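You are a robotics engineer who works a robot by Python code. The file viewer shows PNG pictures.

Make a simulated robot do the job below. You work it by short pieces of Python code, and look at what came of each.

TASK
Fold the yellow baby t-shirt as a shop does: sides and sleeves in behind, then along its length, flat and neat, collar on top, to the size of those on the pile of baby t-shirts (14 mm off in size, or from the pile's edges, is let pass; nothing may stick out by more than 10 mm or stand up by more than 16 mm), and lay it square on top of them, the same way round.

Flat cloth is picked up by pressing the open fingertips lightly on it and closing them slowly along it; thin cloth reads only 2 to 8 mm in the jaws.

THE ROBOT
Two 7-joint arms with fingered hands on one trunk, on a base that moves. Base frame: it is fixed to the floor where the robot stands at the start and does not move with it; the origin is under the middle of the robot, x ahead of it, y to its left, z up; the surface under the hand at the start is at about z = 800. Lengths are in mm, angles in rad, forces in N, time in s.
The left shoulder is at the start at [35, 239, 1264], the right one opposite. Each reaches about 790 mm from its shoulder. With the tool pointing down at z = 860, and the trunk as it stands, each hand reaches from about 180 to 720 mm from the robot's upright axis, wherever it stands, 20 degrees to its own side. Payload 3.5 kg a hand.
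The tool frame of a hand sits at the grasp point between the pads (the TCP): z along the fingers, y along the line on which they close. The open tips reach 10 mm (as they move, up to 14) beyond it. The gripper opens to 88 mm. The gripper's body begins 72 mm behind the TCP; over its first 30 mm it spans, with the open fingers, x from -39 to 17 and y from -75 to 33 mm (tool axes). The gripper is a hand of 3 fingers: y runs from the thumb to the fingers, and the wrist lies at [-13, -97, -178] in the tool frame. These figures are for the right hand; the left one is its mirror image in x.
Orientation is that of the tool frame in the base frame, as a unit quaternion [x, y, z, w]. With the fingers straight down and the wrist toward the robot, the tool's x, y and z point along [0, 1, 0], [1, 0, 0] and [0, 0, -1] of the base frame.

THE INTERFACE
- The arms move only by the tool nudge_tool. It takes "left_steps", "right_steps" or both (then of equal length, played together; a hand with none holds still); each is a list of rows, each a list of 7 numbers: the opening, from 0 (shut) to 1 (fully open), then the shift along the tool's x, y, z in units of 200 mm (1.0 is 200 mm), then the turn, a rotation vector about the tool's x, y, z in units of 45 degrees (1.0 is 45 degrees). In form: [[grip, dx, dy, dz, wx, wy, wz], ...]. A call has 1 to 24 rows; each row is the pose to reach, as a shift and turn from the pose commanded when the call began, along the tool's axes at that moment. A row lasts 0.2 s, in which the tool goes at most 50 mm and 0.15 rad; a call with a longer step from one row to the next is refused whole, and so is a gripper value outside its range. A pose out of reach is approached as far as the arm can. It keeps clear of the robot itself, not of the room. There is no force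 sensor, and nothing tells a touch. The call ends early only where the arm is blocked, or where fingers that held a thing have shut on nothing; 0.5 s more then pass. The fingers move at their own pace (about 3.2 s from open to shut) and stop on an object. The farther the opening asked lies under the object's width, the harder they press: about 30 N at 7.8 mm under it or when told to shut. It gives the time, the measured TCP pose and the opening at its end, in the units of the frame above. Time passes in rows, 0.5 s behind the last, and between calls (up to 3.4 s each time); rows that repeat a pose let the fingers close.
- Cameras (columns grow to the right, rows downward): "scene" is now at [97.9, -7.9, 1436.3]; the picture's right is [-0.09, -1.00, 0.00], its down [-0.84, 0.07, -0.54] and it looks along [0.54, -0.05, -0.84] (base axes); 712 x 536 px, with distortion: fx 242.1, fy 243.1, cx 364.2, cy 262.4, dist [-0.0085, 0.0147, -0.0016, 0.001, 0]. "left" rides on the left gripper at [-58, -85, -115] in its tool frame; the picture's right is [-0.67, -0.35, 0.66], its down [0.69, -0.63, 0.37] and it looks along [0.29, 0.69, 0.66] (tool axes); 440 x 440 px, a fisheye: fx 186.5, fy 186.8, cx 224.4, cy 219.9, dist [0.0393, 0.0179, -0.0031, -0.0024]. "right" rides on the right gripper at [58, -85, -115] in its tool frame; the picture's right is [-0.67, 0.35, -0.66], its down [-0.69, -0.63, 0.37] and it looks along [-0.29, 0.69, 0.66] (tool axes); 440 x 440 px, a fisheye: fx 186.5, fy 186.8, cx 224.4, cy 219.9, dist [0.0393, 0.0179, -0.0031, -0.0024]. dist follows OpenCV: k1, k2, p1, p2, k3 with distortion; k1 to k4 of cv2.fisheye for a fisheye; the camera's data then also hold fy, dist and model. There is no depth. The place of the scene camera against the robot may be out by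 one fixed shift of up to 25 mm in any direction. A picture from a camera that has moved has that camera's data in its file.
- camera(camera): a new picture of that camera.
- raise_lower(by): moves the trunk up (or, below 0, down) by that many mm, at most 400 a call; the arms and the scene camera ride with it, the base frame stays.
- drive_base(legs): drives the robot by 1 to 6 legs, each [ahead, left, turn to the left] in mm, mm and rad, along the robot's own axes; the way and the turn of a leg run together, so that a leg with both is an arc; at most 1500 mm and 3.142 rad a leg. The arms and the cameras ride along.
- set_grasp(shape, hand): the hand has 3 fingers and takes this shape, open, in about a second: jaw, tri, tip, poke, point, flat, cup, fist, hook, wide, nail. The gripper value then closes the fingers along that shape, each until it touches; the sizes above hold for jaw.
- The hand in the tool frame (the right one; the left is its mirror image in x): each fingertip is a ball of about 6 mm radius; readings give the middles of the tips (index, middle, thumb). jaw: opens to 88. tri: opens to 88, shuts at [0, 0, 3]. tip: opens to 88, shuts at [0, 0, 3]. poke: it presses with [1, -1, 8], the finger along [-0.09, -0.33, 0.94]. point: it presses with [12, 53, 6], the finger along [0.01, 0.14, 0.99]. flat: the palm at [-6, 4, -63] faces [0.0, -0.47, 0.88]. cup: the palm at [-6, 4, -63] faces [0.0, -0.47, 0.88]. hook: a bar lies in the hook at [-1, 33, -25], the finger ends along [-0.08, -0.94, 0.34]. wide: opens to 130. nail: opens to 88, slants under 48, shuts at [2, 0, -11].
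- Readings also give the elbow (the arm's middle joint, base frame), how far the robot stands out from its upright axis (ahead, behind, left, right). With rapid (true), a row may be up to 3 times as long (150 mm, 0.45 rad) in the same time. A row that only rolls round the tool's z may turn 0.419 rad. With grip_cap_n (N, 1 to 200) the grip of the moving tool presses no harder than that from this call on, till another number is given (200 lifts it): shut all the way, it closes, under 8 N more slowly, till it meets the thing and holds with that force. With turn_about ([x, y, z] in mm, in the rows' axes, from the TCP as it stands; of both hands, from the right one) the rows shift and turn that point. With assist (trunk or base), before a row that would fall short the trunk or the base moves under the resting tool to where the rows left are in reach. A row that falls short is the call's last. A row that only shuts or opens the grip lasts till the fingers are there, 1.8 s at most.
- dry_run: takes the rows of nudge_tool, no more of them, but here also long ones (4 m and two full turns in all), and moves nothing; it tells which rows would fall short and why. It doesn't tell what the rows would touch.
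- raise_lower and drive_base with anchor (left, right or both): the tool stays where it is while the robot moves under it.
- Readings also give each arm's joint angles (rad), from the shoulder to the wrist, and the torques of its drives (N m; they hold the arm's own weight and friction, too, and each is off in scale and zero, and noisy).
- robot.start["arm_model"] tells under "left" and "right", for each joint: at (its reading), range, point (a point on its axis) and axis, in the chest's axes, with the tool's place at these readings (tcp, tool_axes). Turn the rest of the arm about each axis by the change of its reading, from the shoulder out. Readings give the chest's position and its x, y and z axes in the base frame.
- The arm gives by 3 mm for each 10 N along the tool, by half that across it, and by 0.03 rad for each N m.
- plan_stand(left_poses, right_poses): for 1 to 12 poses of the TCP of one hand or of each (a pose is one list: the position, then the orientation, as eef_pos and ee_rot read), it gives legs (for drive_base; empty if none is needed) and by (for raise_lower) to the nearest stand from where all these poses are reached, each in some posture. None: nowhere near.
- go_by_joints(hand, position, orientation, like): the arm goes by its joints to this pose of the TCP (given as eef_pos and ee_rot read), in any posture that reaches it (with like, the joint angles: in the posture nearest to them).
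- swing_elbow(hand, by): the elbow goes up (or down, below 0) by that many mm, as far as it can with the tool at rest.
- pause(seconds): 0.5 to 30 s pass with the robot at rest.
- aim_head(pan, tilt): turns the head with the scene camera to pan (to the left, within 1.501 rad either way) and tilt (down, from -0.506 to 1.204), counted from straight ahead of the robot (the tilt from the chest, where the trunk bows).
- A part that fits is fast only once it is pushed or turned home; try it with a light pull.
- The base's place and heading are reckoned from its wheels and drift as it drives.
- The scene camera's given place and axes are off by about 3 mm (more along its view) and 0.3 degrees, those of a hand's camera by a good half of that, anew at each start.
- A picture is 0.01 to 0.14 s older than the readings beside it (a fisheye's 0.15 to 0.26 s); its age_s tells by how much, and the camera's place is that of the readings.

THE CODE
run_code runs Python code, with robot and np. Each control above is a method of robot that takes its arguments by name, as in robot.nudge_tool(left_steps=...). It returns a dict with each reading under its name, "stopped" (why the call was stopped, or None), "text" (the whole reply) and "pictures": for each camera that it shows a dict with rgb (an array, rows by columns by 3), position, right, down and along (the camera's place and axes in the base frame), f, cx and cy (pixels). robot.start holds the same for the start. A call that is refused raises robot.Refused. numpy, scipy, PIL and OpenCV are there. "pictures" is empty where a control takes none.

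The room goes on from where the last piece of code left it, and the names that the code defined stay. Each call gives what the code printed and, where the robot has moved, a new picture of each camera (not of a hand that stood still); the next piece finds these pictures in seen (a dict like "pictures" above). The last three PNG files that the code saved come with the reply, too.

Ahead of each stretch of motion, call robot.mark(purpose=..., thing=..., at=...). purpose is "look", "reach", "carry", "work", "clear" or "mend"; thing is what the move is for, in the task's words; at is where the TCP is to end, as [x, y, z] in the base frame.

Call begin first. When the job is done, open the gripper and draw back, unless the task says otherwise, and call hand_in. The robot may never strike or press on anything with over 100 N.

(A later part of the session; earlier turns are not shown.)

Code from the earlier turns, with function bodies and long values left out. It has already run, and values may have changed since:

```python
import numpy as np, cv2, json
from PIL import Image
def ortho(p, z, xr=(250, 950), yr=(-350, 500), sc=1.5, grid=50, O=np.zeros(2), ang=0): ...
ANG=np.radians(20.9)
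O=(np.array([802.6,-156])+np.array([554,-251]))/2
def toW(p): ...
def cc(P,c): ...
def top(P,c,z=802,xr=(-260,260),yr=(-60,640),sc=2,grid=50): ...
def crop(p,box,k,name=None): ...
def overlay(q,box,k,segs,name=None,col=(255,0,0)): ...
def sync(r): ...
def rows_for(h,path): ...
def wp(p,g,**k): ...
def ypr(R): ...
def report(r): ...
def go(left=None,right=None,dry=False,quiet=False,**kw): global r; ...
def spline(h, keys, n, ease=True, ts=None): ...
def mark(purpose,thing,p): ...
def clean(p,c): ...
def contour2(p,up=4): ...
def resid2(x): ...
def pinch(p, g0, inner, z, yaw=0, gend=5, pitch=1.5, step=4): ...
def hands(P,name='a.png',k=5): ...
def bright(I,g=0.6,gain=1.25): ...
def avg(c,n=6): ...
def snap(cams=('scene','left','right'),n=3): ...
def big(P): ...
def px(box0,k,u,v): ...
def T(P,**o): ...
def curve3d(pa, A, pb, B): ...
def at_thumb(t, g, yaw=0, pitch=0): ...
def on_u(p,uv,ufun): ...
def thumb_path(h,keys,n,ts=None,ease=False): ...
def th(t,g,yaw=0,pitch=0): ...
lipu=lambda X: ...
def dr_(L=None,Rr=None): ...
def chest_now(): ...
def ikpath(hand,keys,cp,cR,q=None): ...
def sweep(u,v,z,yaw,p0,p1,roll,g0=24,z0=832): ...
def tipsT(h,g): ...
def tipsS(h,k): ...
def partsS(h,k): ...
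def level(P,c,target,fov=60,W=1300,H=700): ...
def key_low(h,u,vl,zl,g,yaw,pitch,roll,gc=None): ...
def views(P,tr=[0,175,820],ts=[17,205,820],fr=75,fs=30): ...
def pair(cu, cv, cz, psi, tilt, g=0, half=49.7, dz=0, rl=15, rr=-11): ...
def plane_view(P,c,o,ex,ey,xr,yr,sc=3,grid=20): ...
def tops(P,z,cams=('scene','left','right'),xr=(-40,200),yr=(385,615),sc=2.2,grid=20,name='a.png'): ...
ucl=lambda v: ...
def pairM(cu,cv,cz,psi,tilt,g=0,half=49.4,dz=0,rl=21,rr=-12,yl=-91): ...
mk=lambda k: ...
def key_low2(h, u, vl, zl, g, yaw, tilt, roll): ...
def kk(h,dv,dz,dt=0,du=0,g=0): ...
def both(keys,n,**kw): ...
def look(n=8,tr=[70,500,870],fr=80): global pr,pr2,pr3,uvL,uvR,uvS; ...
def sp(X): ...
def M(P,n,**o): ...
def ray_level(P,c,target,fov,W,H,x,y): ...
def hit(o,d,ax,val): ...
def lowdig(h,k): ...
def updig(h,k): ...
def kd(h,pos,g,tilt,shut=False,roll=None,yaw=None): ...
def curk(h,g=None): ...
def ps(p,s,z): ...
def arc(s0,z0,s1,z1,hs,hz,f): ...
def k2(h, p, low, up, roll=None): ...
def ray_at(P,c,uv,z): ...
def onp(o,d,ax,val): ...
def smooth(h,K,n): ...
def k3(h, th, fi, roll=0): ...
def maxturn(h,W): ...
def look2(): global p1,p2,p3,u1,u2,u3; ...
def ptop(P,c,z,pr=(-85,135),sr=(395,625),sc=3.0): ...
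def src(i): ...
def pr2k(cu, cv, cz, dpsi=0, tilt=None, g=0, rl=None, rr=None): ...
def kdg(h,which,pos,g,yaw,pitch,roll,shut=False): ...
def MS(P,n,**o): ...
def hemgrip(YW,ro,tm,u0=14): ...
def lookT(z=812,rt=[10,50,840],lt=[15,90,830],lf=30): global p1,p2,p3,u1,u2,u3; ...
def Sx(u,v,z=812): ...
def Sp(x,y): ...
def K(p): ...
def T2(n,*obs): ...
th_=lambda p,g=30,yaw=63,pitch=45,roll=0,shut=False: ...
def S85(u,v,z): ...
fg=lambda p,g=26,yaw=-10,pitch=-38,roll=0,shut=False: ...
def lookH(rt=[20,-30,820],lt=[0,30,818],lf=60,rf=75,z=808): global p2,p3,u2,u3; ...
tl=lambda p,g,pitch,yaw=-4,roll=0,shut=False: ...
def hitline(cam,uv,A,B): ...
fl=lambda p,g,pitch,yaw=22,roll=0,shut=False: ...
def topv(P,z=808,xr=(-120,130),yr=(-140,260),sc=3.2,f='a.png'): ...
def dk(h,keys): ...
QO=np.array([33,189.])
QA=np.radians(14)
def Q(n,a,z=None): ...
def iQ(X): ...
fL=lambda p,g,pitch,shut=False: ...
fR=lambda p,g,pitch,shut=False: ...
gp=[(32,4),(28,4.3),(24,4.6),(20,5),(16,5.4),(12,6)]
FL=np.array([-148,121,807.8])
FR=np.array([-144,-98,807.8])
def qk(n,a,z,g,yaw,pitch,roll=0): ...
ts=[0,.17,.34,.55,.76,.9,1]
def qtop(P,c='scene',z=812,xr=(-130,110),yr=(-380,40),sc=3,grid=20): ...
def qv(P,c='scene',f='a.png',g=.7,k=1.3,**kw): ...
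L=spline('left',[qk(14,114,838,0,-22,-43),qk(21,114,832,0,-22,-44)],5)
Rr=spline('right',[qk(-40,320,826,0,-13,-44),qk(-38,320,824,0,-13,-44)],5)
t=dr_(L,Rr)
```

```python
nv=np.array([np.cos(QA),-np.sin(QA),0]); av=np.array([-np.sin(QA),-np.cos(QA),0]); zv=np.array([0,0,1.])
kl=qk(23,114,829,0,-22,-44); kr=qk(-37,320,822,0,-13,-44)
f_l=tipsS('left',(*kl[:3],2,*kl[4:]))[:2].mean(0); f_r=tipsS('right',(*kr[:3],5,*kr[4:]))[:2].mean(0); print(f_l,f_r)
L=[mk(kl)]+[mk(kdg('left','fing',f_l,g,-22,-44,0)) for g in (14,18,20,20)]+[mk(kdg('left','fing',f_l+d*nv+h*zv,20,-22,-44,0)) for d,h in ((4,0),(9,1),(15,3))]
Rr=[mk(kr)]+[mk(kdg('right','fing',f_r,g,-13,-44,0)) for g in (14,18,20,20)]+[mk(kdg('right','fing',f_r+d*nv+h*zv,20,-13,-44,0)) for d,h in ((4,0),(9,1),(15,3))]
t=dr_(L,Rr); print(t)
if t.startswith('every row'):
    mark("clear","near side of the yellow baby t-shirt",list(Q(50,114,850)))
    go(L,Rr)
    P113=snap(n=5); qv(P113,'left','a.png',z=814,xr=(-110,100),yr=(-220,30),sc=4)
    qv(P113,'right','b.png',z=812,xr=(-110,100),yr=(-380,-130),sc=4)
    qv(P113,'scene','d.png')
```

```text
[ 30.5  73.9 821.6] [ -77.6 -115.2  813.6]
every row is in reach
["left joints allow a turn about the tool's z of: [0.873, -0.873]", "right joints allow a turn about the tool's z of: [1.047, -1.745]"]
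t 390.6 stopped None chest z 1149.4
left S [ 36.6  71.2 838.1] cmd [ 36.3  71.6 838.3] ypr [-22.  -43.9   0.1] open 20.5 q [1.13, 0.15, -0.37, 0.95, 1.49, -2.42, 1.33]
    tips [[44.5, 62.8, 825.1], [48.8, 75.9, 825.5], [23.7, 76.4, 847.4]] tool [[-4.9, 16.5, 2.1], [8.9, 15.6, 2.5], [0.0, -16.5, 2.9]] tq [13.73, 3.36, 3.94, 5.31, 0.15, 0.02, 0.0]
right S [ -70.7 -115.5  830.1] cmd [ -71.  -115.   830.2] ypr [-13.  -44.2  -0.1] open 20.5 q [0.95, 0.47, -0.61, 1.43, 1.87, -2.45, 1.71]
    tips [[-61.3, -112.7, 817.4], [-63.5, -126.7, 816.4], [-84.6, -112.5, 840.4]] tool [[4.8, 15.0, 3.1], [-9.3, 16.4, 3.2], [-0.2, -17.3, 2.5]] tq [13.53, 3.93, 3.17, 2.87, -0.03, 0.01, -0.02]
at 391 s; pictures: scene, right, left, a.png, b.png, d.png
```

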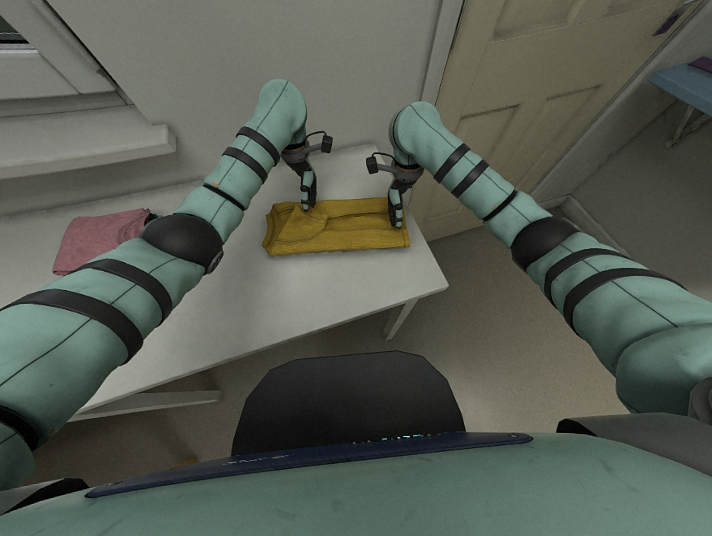

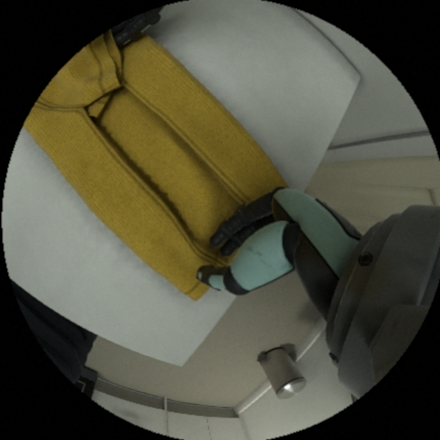

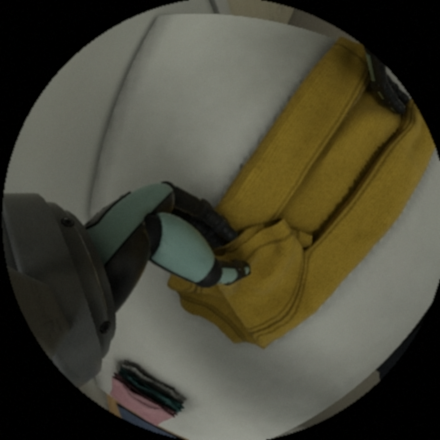

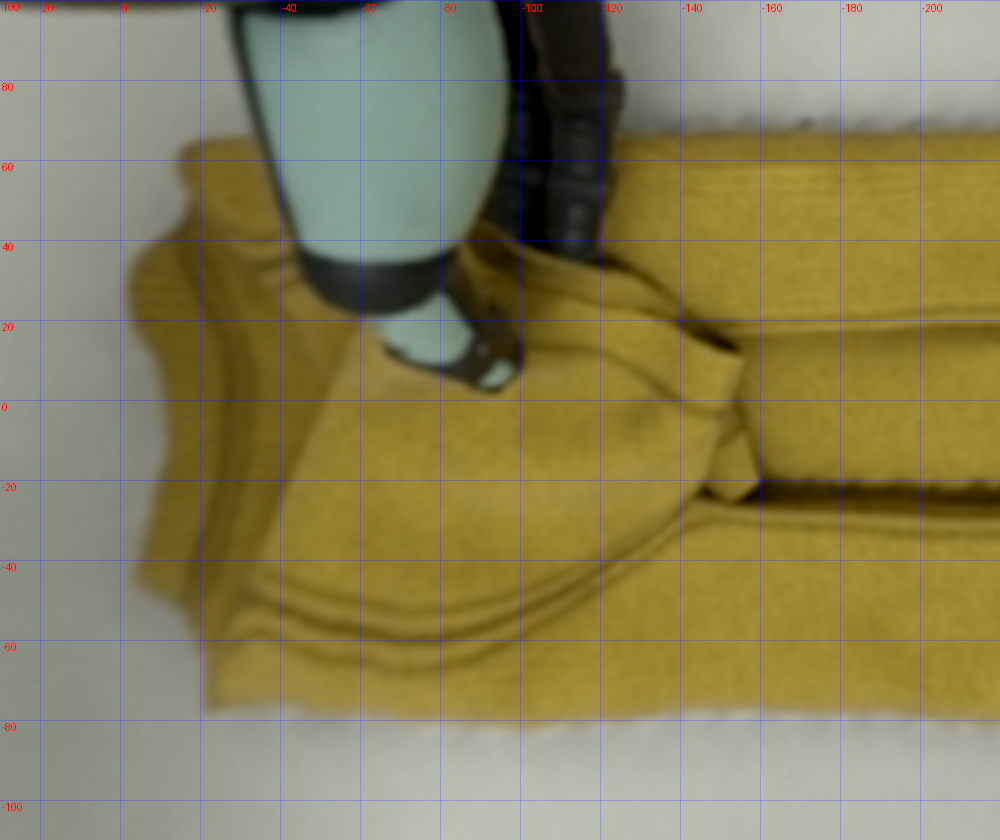

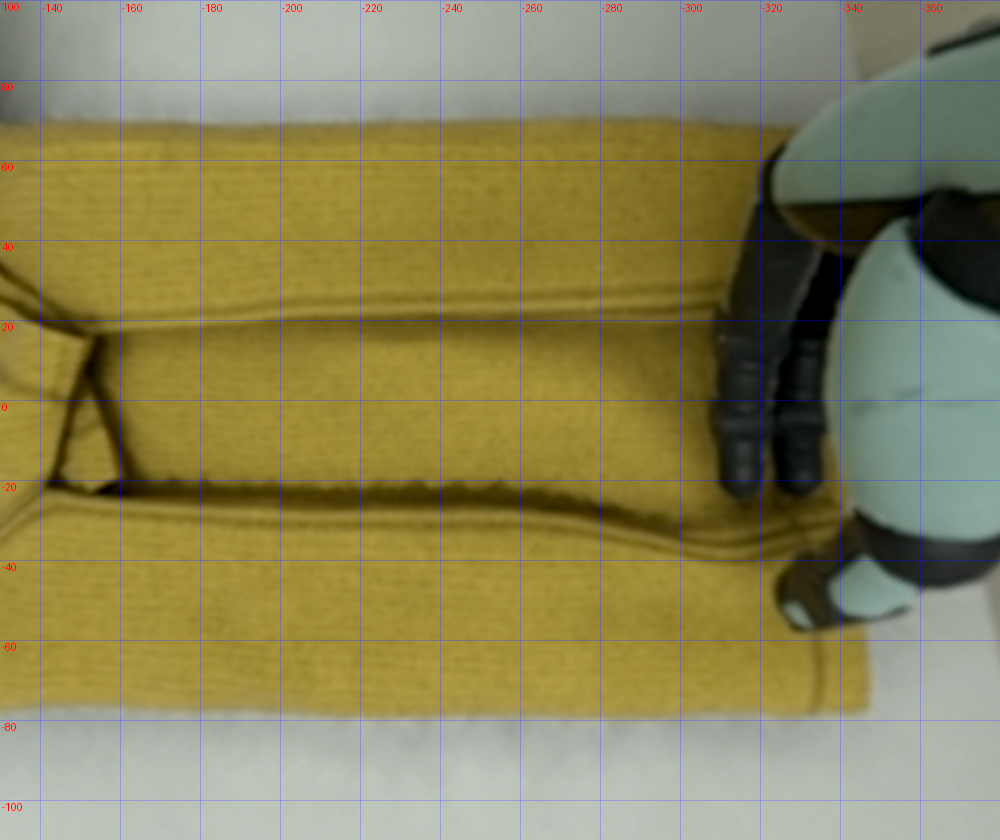

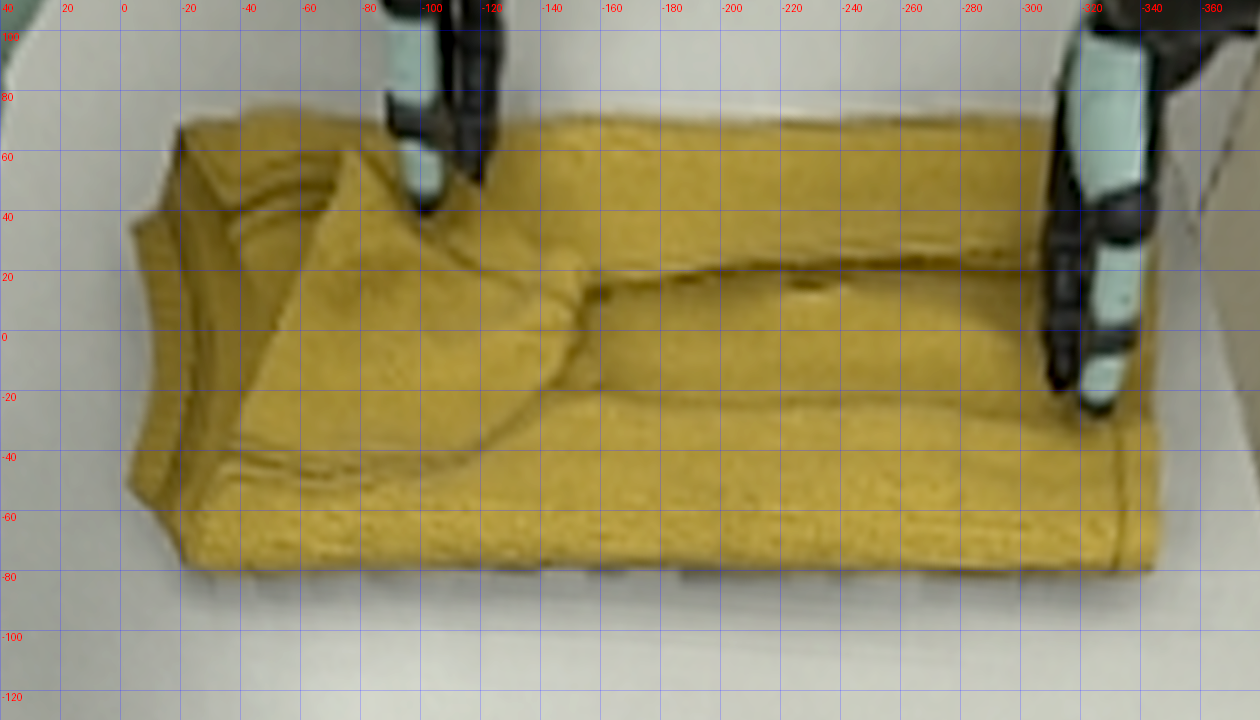

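```python
def sweepkey(h,press,P,zs,g,yaw,roll,shut=False):
    # pressing digit ('thumb' or 'fing') at P (lowest ball), the other's lowest ball at height zs
    best=None
    for pt in np.arange(-25,25,.25):
        t=tipsS(h,(0,0,0,g,yaw,pt,roll)); zt=t[2,2]; zf=t[:2,2].min()
        e=abs(((zt-zf) if press=='thumb' else (zf-zt))-(P[2]-zs))
        if best is None or e<best[0]: best=(e,pt,t)
    _,pt,t=best; d=t[2].copy() if press=='thumb' else np.r_[t[:2,:2].mean(0),t[:2,2].min()]
    return tuple(np.array(P)-d)+(0 if shut else g,yaw,pt,roll)
PL=Q(45,324,811); PR=Q(-57,318,811)
kL=sweepkey('left','thumb',PL,806.4,30,-105,18); kR=sweepkey('right','fing',PR,806.3,30,75,-18)
print(np.round(kL,1),np.round(kR,1),[iQ(x) for x in tipsS('left',kL)],[iQ(x) for x in tipsS('right',kR)])
up=lambda k,dz:(k[0],k[1],k[2]+dz)+tuple(k[3:])
cl,cr=curk('left'),curk('right')
L=spline('left',[tuple(np.array(cl[:3])+12*nv+8*zv)+(20,-22,-42,0),qk(52,125,872,22,-27,-33,2),qk(52,215,890,27,-65,-15,10),up(kL,52),up(kL,28)],24,ts=[0,.09,.24,.56,.86,1],ease=False)
Rr=spline('right',[tuple(np.array(cr[:3])+4*nv+10*zv)+(20,-12,-42,0),qk(-28,326,868,22,-3,-32,-2),qk(-52,340,880,27,35,-12,-11),up(kR,50),up(kR,28)],24,ts=[0,.09,.24,.56,.86,1],ease=False)
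t=dr_(L,Rr); print(t,maxturn('left',L),maxturn('right',Rr))
```

```text
[  -8.2 -157.4  812.6   30.  -105.    -2.    18. ] [-107.6 -125.2  812.7   30.    75.    10.5  -18. ] [array([ 40. , 366.5]), array([ 53.1, 366.9]), array([ 45., 324.])] [array([-63.5, 317.4]), array([-50.5, 318.6]), array([-60. , 360.1])]
every row is in reach 0.14093195663916225 0.1495191854168532
at 394 s; pictures: scene
```

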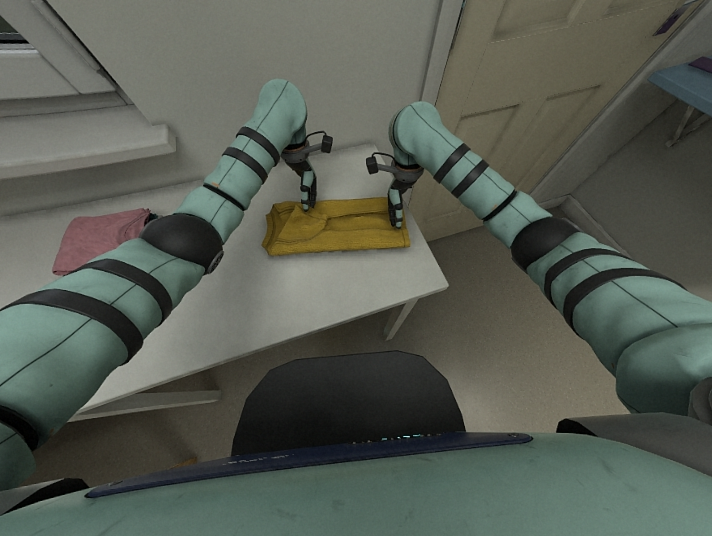

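```python
Rr=spline('right',[tuple(np.array(cr[:3])+4*nv+10*zv)+(20,-10,-41,0),qk(-28,326,868,22,3,-31,-3),qk(-52,340,880,27,37,-13,-11),up(kR,50)[:4]+(68,6,-17),up(kR,28)],24,ts=[0,.09,.24,.56,.86,1],ease=False)
t=dr_(L,Rr); print(t,maxturn('left',L),maxturn('right',Rr))
if t.startswith('every row') and maxturn('right',Rr)<.149:
    mark("reach","hem corners of the yellow baby t-shirt",list(kL[:3]))
    go(L,Rr)
    P114=snap(n=5); qv(P114,'left','d.png',z=808,xr=(-110,100),yr=(-390,-140),sc=4)
    I,p2,u2=level(P114,'right',Q(-5,340,808),fov=60,W=1300,H=700); Image.fromarray(np.asarray(bright(I,.7,1.6))).save('b.png')
    qv(P114,'scene','a.png',z=808)
```

```text
every row is in reach 0.14093195663916225 0.10180385193237967
["left joints allow a turn about the tool's z of: [0.524, -1.222]", "right joints allow a turn about the tool's z of: [1.222, -1.745]"]
t 400.9 stopped None chest z 1148.9
left S [  -8.4 -157.6  840.6] cmd [  -8.2 -157.4  840.6] ypr [-104.7   -2.    18. ] open 29.0 q [1.19, 0.02, -0.8, 1.03, 1.25, -1.21, -0.41]
    tips [[-17.4, -176.5, 835.3], [-5.2, -180.5, 840.0], [-1.9, -137.3, 838.8]] tool [[-5.2, 20.8, 3.1], [8.5, 21.4, 2.6], [0.3, -21.2, 2.8]] tq [13.01, 1.45, 5.21, 4.8, 0.23, 0.37, -0.02]
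right S [-107.9 -125.8  840.8] cmd [-107.6 -125.2  840.7] ypr [ 74.7  10.5 -17.9] open 31.0 q [0.32, 0.45, -0.1, 2.0, 1.66, -1.7, -0.6]
    tips [[-105.4, -104.7, 840.4], [-91.3, -108.5, 845.1], [-113.0, -146.5, 835.0]] tool [[4.3, 20.6, 3.1], [-11.0, 21.5, 3.1], [0.1, -22.0, 1.9]] tq [7.54, 4.17, 1.84, 3.56, 0.18, 0.32, 0.05]
at 401 s; pictures: scene, right, left, d.png, b.png, a.png
```

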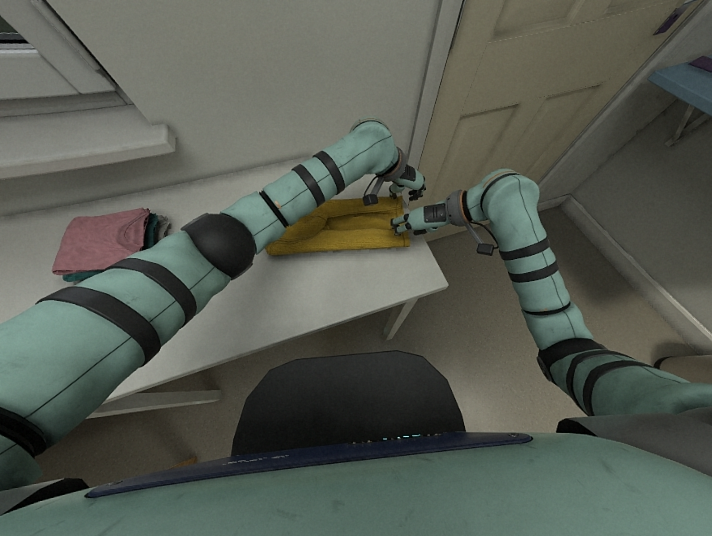

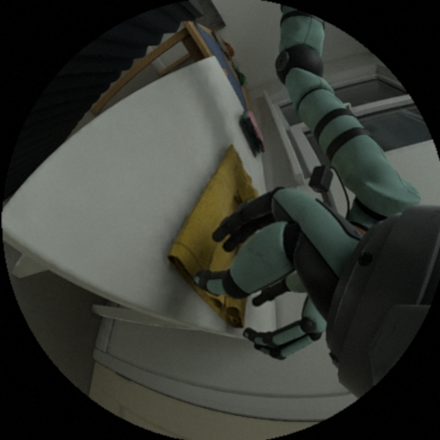

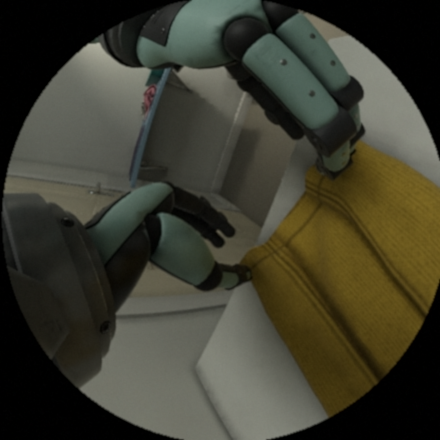

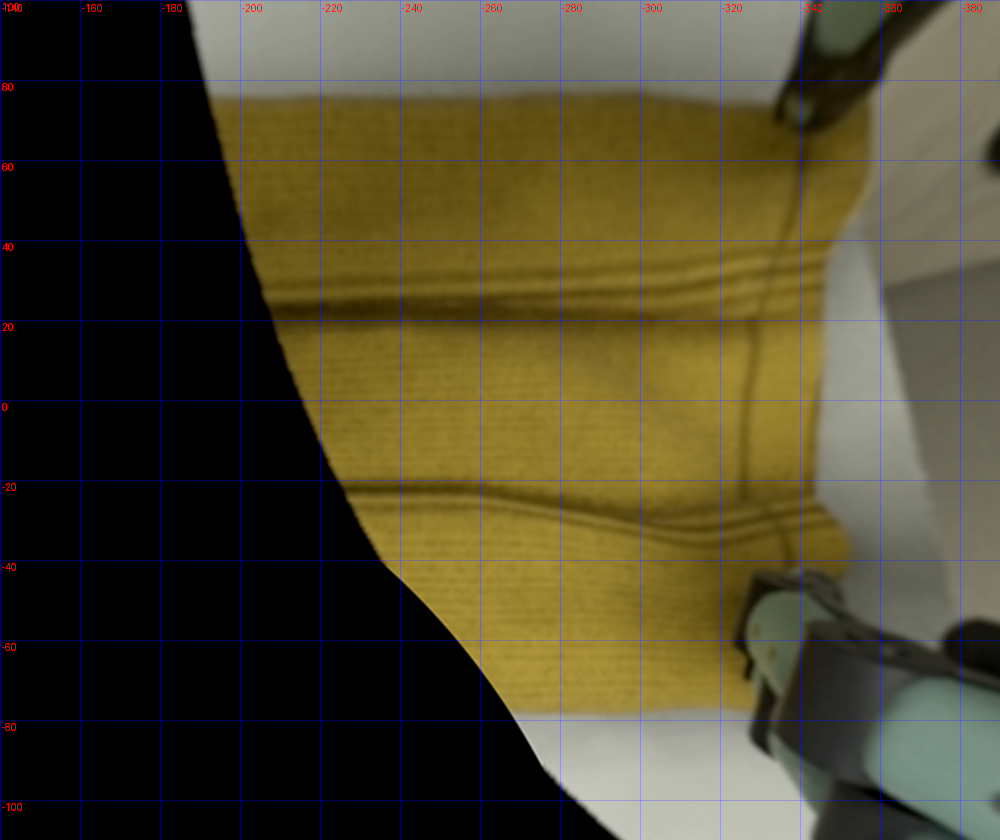

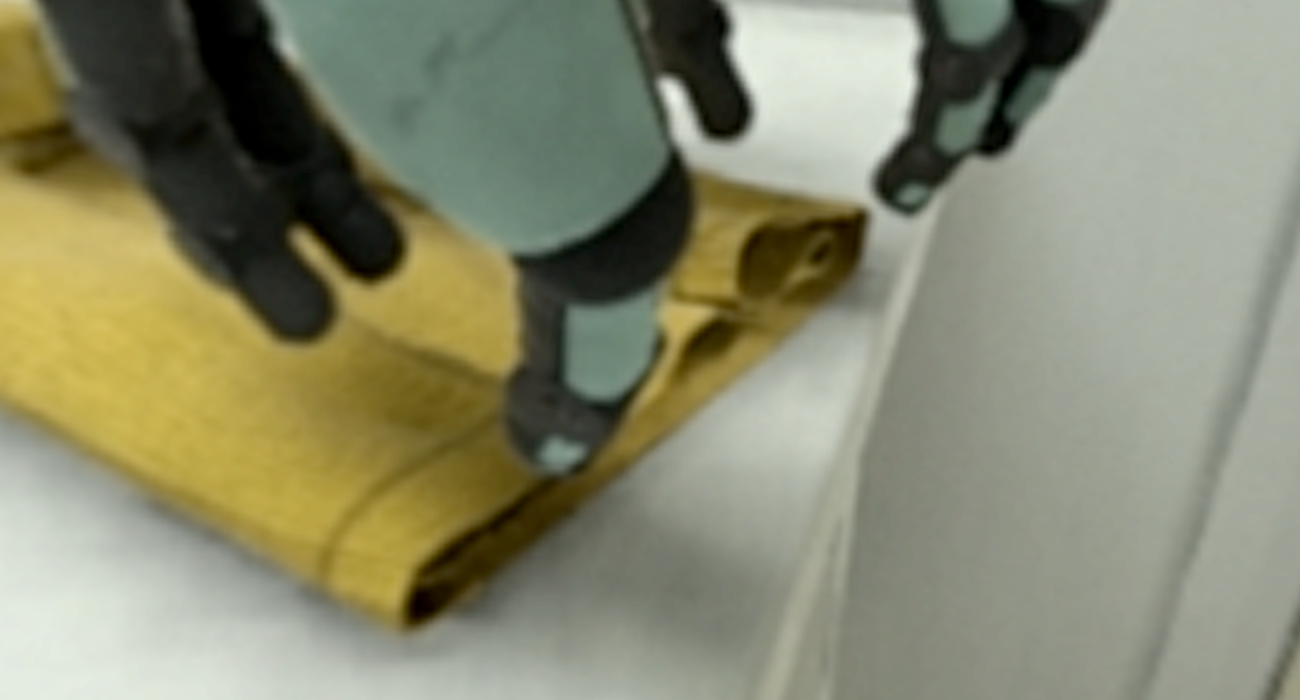

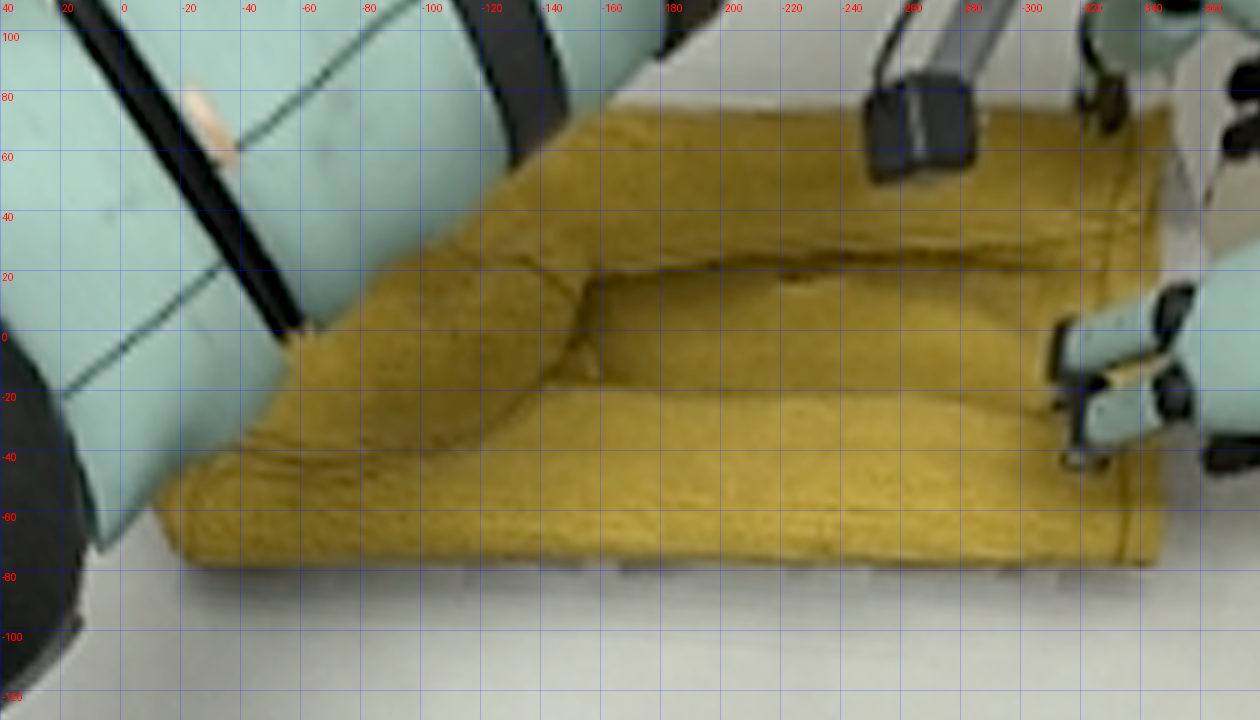

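```python
PL=Q(46,320.5,811.3); PR=Q(-57,318,811)
sL=lambda g,dz=0,shut=False:sweepkey('left','thumb',PL+dz*zv,806.5+dz*1.6,g,-105,18,shut=shut)
sR=lambda g,dz=0,shut=False:sweepkey('right','fing',PR+dz*zv,806.3+dz*1.6,g,75,-18,shut=shut)
L=[mk(up(sL(30),d)) for d in (20,12,6,2,0,0)]+[mk(sL(g)) for g in (26,22,18)]+[mk(sL(15,.3)),mk(sL(12,.7))]+[mk(sL(7,1.5,shut=True))]*4
Rr=[mk(up(sR(30),d)) for d in (20,12,6,2,0,0)]+[mk(sR(g)) for g in (26,22,18)]+[mk(sR(15,.3)),mk(sR(12,.7))]+[mk(sR(7,1.5,shut=True))]*4
for g,dz in ((30,0),(18,0),(12,.7),(7,1.5)): print(np.round(sL(g,dz),1),tipsS('left',sL(g,dz))[:,2].round(1),np.round(sR(g,dz),1),tipsS('right',sR(g,dz))[:,2].round(1))
t=dr_(L,Rr); print(t,maxturn('left',L),maxturn('right',Rr))
if t.startswith('every row'):
    go(L,Rr,grip_cap_n=14)
    P115=snap(n=4)
    I,p2,u2=level(P115,'right',Q(-20,330,812),fov=60,W=1300,H=700); Image.fromarray(np.asarray(bright(I,.7,1.6))).save('b.png')
    I,p3,u3=level(P115,'left',Q(10,330,812),fov=75,W=1300,H=700); Image.fromarray(np.asarray(bright(I,.7,1.6))).save('d.png')
```

```text
[  -6.4 -154.2  812.8   30.  -105.    -2.2   18. ] [806.5 811.5 811.3] [-107.6 -125.2  812.7   30.    75.    10.5  -18. ] [811.  816.  806.3]
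[  -4.8 -148.5  812.8   18.  -105.    -3.    18. ] [806.5 811.6 811.3] [-106.1 -119.4  812.6   18.    75.    14.8  -18. ] [811.  815.9 806.2]
[  -4.  -145.6  813.8   12.  -105.    -2.8   18. ] [807.7 812.7 812. ] [-105.3 -116.6  813.5   12.    75.    17.2  -18. ] [811.7 816.6 807.4]
[  -3.4 -143.1  814.8    7.  -105.    -2.2   18. ] [808.9 814.  812.8] [-104.7 -114.3  814.6    7.    75.    20.   -18. ] [812.5 817.3 808.7]
every row is in reach 0.008726646259971637 0.04799655442984406
["left joints allow a turn about the tool's z of: [0.524, -1.222]", "right joints allow a turn about the tool's z of: [1.047, -2.967]"]
t 404.4 stopped None chest z 1148.9
left S [  -3.6 -142.9  815.2] cmd [  -3.4 -143.1  814.8] ypr [-105.2   -2.4   17.9] open 7.3 q [1.14, 0.04, -0.8, 1.02, 1.25, -1.17, -0.48]
    tips [[-9.8, -150.3, 809.8], [5.4, -150.7, 817.3], [-3.6, -141.0, 815.2]] tool [[-5.4, 9.0, 3.5], [10.9, 5.1, 1.1], [-0.5, -1.8, -0.1]] tq [12.96, 0.71, 4.99, 4.59, 0.21, 0.25, -0.02]
right S [-104.9 -115.7  814.7] cmd [-104.7 -114.3  814.6] ypr [ 74.8  19.9 -17.8] open 5.9 q [0.25, 0.36, -0.04, 1.88, 1.72, -1.6, -0.82]
    tips [[-106.2, -106.1, 813.8], [-95.0, -113.1, 817.4], [-105.9, -118.0, 813.5]] tool [[4.8, 8.1, 2.5], [-8.7, 5.7, 2.0], [0.5, -2.7, 0.1]] tq [6.75, 3.63, 1.39, 3.94, 0.19, 0.2, 0.0]
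at 404 s; pictures: scene, right, left, b.png, d.png
```

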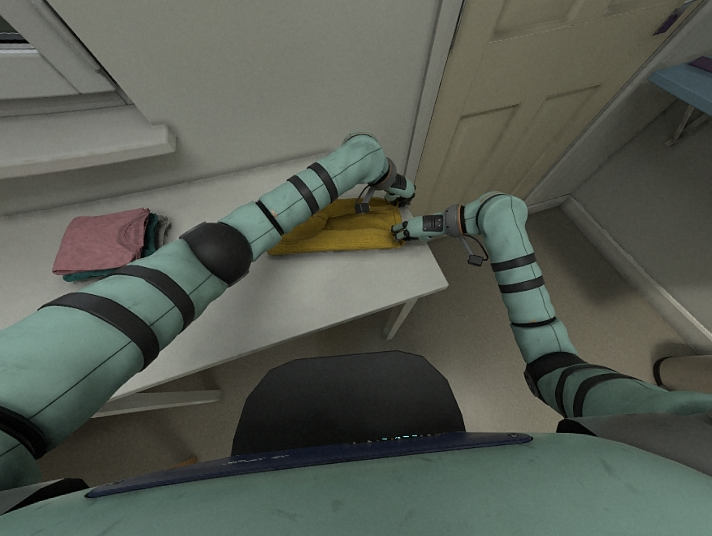

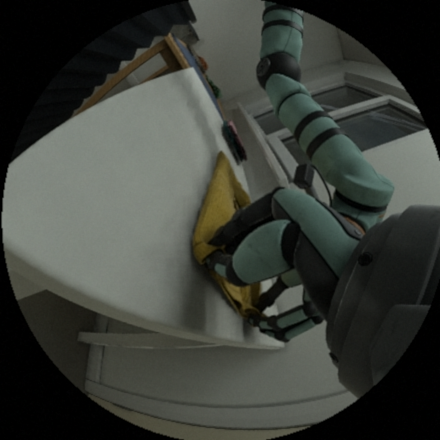

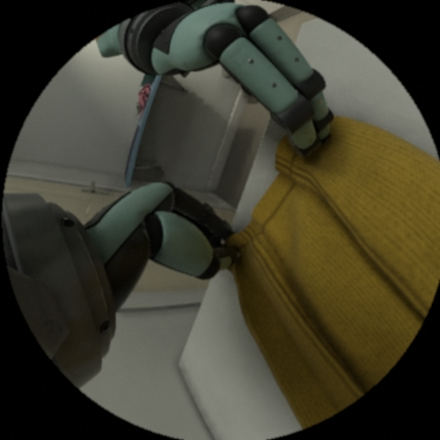

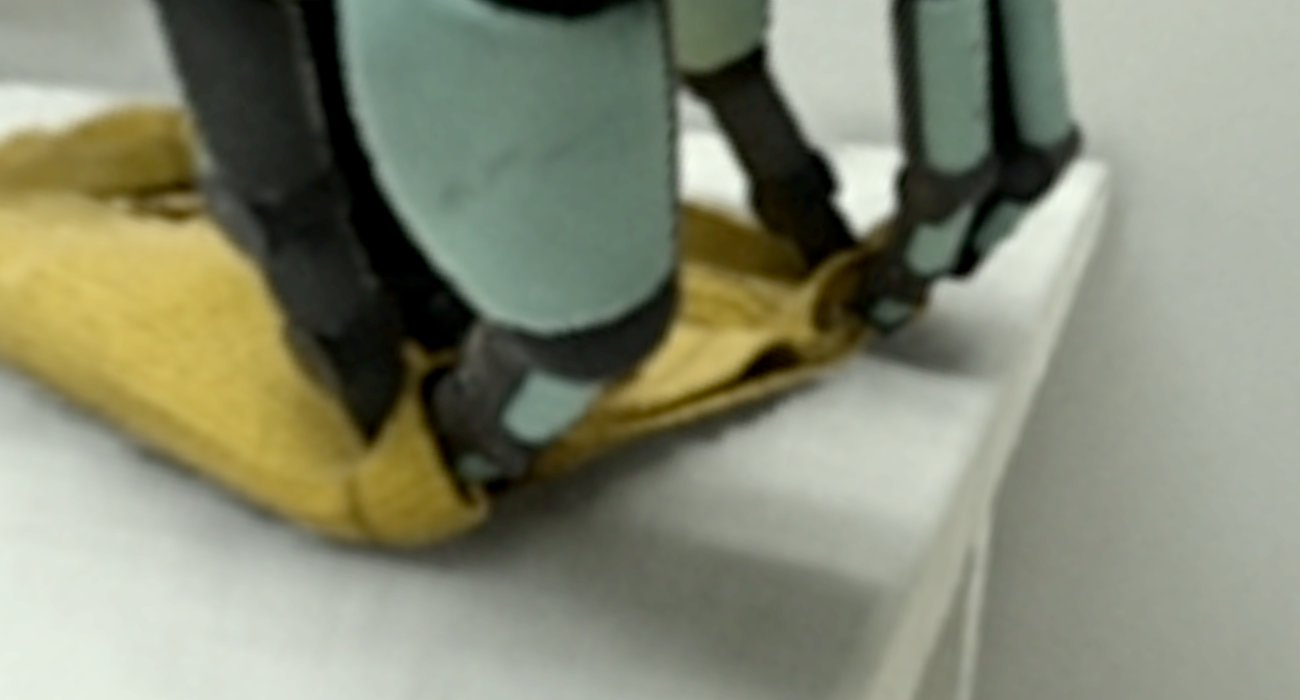

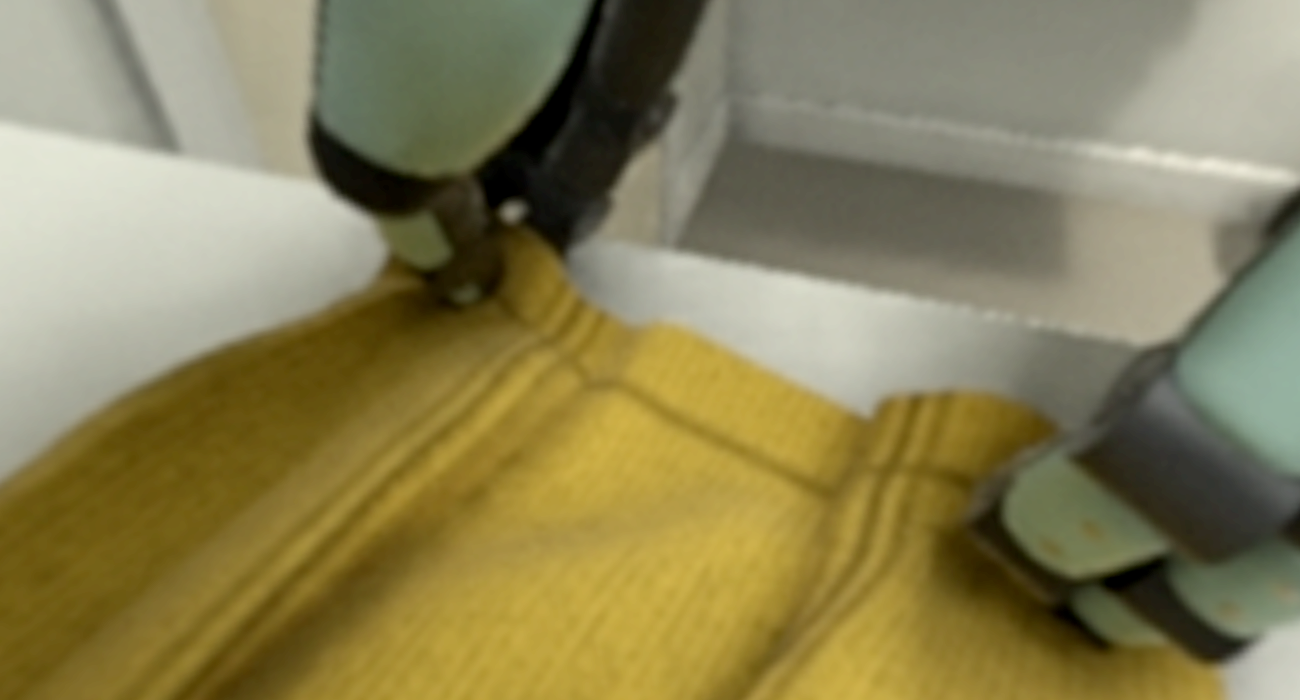

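```python
print(iQ(curk('left')),iQ(curk('right')))
ts=[0,.2,.45,.72,1]
L=spline('left',[qk(45.5,326,850,0,-105,-4,18),qk(45.5,313,893,0,-105,-8,18),qk(45.5,264,929,0,-105,-6,18),qk(45.5,195,944,0,-105,2,17)],16,ts=ts)
Rr=spline('right',[qk(-58,323,850,0,75,16,-18),qk(-58.5,310,893,0,75,12,-18),qk(-58.5,261,929,0,75,4,-18),qk(-58.5,192,944,0,76,-6,-18)],16,ts=ts)
t=dr_(L,Rr); print(t,maxturn('left',L),maxturn('right',Rr))
if t.startswith('every row'):
    mark("work","fold the yellow baby t-shirt along its length",list(Q(-6,32,840)))
    go(L,Rr)
    P116=snap(n=4)
    I,p2,u2=level(P116,'right',Q(-6,200,880),fov=90,W=1200,H=900); Image.fromarray(np.asarray(bright(I,.7,1.5))).save('b.png')
    I,p3,u3=level(P116,'left',Q(-6,160,870),fov=100,W=1200,H=900); Image.fromarray(np.asarray(bright(I,.7,1.5))).save('d.png')
    qv(P116,'scene','a.png',z=810)
    for yw,pt,rl in [(76,-36,-20),(83,-32,-15),(83,-28,-15),(90,-32,-10),(88,-36,-10)]:
        print(yw,pt,rl,dk('right',[qk(-58,100,925,0,yw,-20,rl),qk(-58,30,840,0,yw,pt,rl),qk(-58,12,850,18,yw,pt+4,rl)])[:200])
```

```text
[ 45.  331.1] [-60.2 327.6]
every row is in reach 0.03128314370156454 0.04587487551218948
["left joints allow a turn about the tool's z of: [2.967, -1.396]", "right joints allow a turn about the tool's z of: [1.745, -1.396]"]
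t 408.5 stopped None chest z 1148.8
left S [ 29.6 -10.7 944.3] cmd [ 30.  -11.2 944. ] ypr [-105.1    2.1   16.9] open 5.6 q [1.09, 0.46, -0.6, 1.57, 1.62, -1.54, -0.27]
    tips [[22.9, -18.5, 939.9], [37.0, -17.3, 946.1], [28.9, -8.8, 943.3]] tool [[-5.7, 9.1, 3.2], [8.9, 4.6, 1.0], [-1.4, -1.7, 0.6]] tq [13.32, 3.32, 6.16, 3.67, 0.25, 0.38, -0.04]
right S [-69.6  17.3 944.2] cmd [-70.2  16.9 944. ] ypr [ 76.1  -5.9 -18. ] open 4.3 q [0.93, 0.39, -0.57, 2.0, 1.57, -1.99, 0.19]
    tips [[-72.0, 24.3, 939.3], [-58.1, 19.9, 945.5], [-69.0, 14.8, 944.7]] tool [[5.1, 6.7, 2.8], [-10.6, 5.2, 1.5], [-1.2, -2.3, 0.1]] tq [11.52, 1.78, 3.3, 2.31, -0.07, 0.19, -0.02]
76 -36 -20 right hand would fall short: row 2, 3 (row 2: the arm would meet the other arm; short by 49.0 mm and 0.122 rad; the last pose is in reach with the trunk moved by -150.0 mm; with assist the robot looks
83 -32 -15 right hand would fall short: row 2, 3 (row 2: the arm would meet the other arm; short by 84.0 mm and 0.157 rad; the last pose is in reach with the trunk moved by -150.0 mm; with assist the robot looks
83 -28 -15 right hand would fall short: row 2, 3 (row 2: the arm would meet the other arm; short by 84.0 mm and 0.105 rad; the last pose is in reach with the trunk moved by -150.0 mm; with assist the robot looks
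90 -32 -10 right hand would fall short: row 2, 3 (row 2: the arm would meet the other arm; short by 99.0 mm and 0.192 rad; the last pose is in reach with the trunk moved by -150.0 mm; with assist the robot looks
88 -36 -10 right hand would fall short: row 2, 3 (row 2: the arm would meet the other arm; short by 98.0 mm and 0.262 rad; the last pose is in reach with the trunk moved by -150.0 mm; with assist the robot looks
at 409 s; pictures: scene, right, left, b.png, d.png, a.png
```

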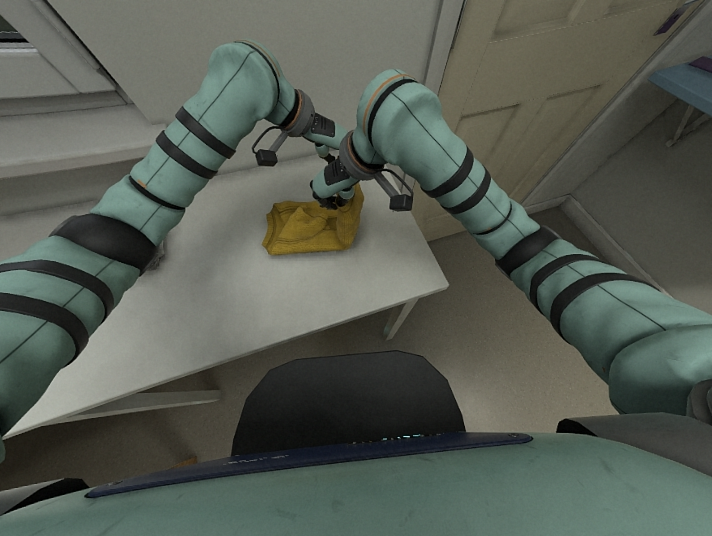

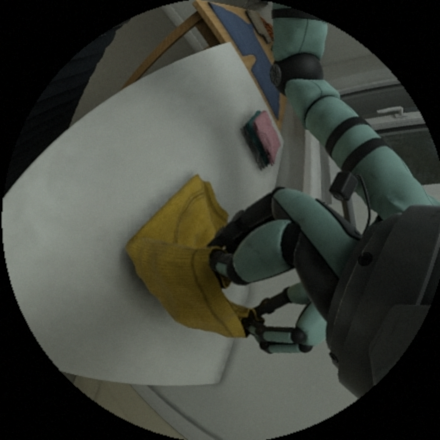

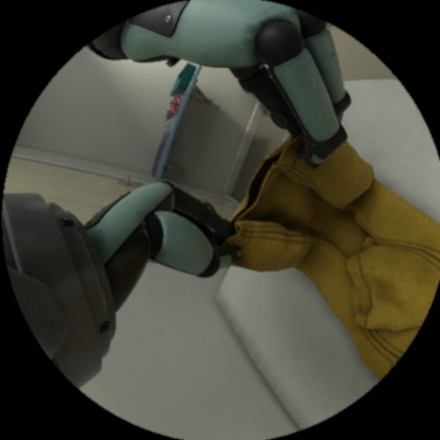

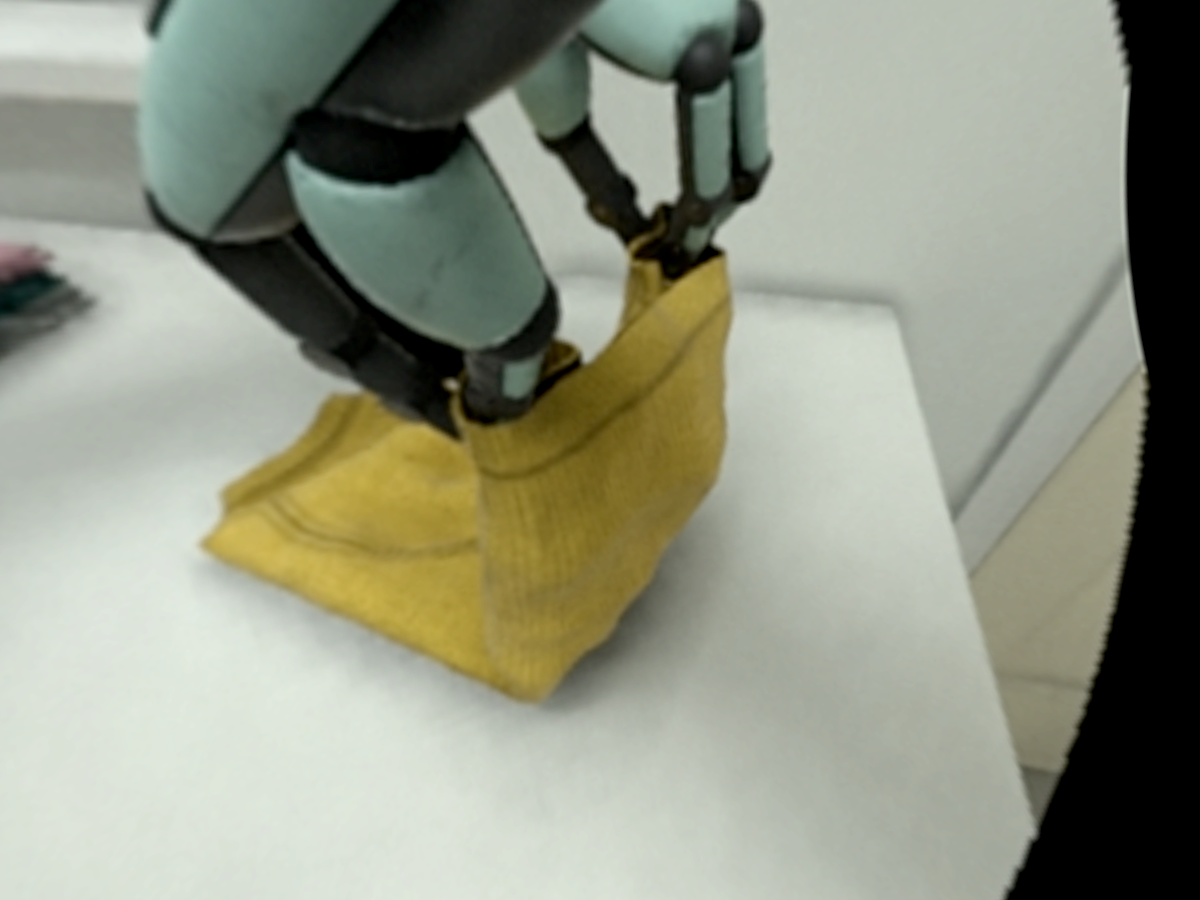

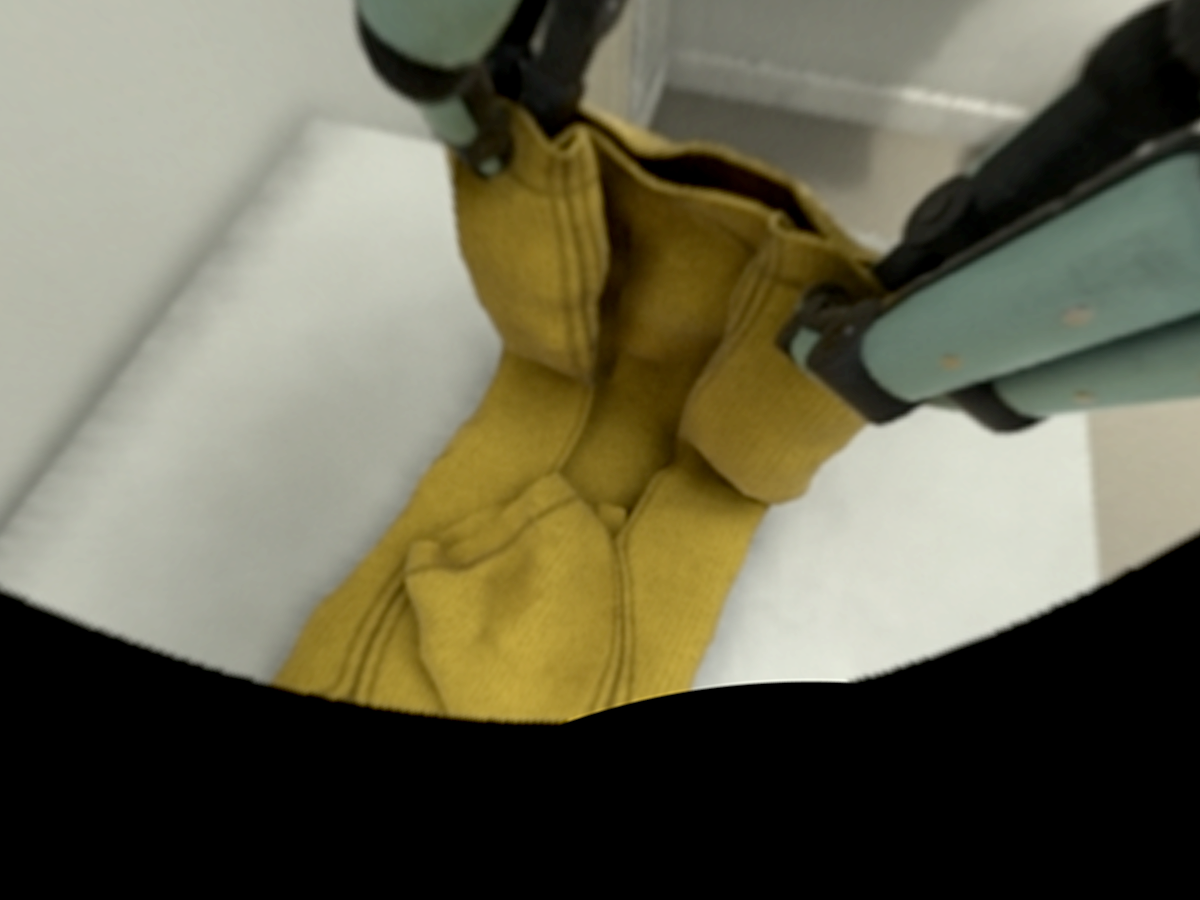

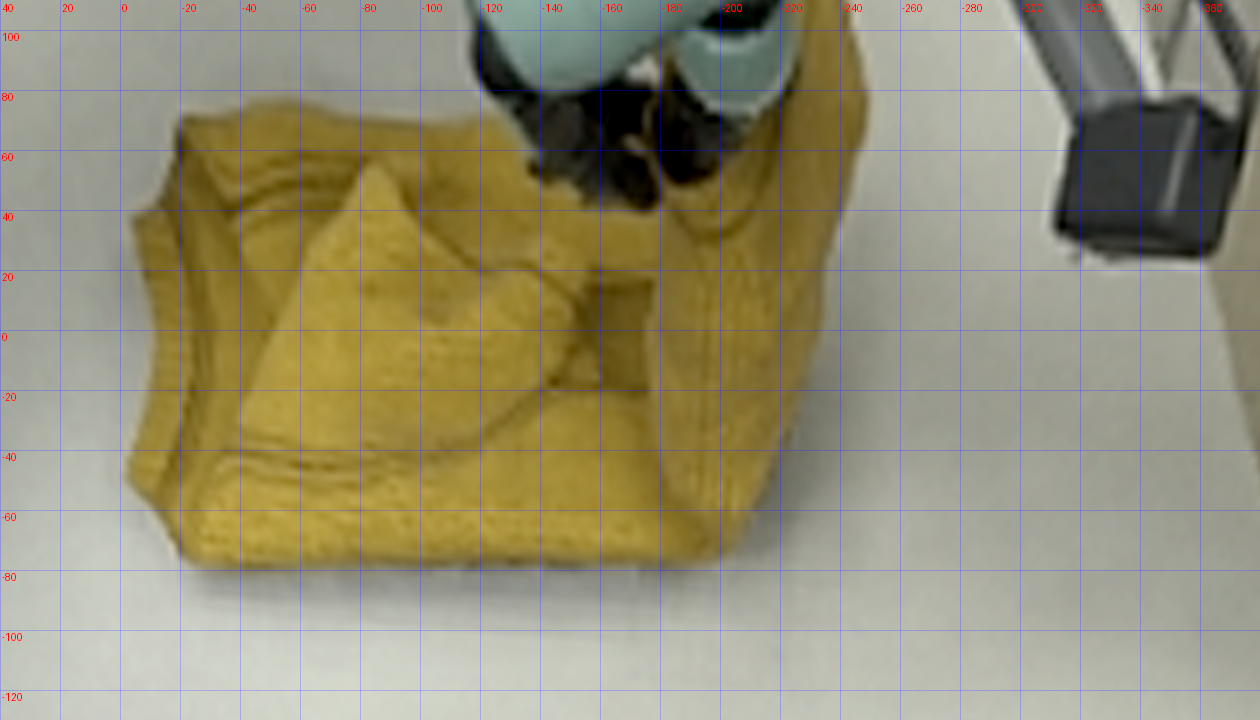

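```python
def laypath(yw,pt,rl,af=33,n=16):
    ts=[0,.36,.66,.86,1]
    L=spline('left',[qk(45.5,120,932,0,-105,14,15),qk(45.5,68,897,0,-105,25,13),qk(45.5,47,868,0,-105,30,12),qk(45.5,af+3,848,0,-105,33,12)],n,ts=ts)
    Rr=spline('right',[qk(-58.5,117,932,0,(76+yw)/2,pt*.5,(rl-18)/2),qk(-58.5,65,897,0,yw,pt*.8,rl),qk(-58.5,44,868,0,yw,pt*.93,rl),qk(-58.5,af,848,0,yw,pt,rl)],n,ts=ts)
    return L,Rr
for yw,pt,rl in [(76,-36,-20),(76,-32,-18),(83,-32,-15),(83,-36,-12),(90,-36,-10)]:
    L,Rr=laypath(yw,pt,rl)
    L2=L+[mk(qk(45.5,14,858,18,-105,30,12))]; R2=Rr+[mk(qk(-58.5,12,858,18,yw,pt+3,rl))]
    print(yw,pt,rl,dr_(L2,R2)[:230])
```

```text
76 -36 -20 every row is in reach
76 -32 -18 every row is in reach
83 -32 -15 every row is in reach
83 -36 -12 every row is in reach
90 -36 -10 every row is in reach
at 409 s; pictures: scene
```

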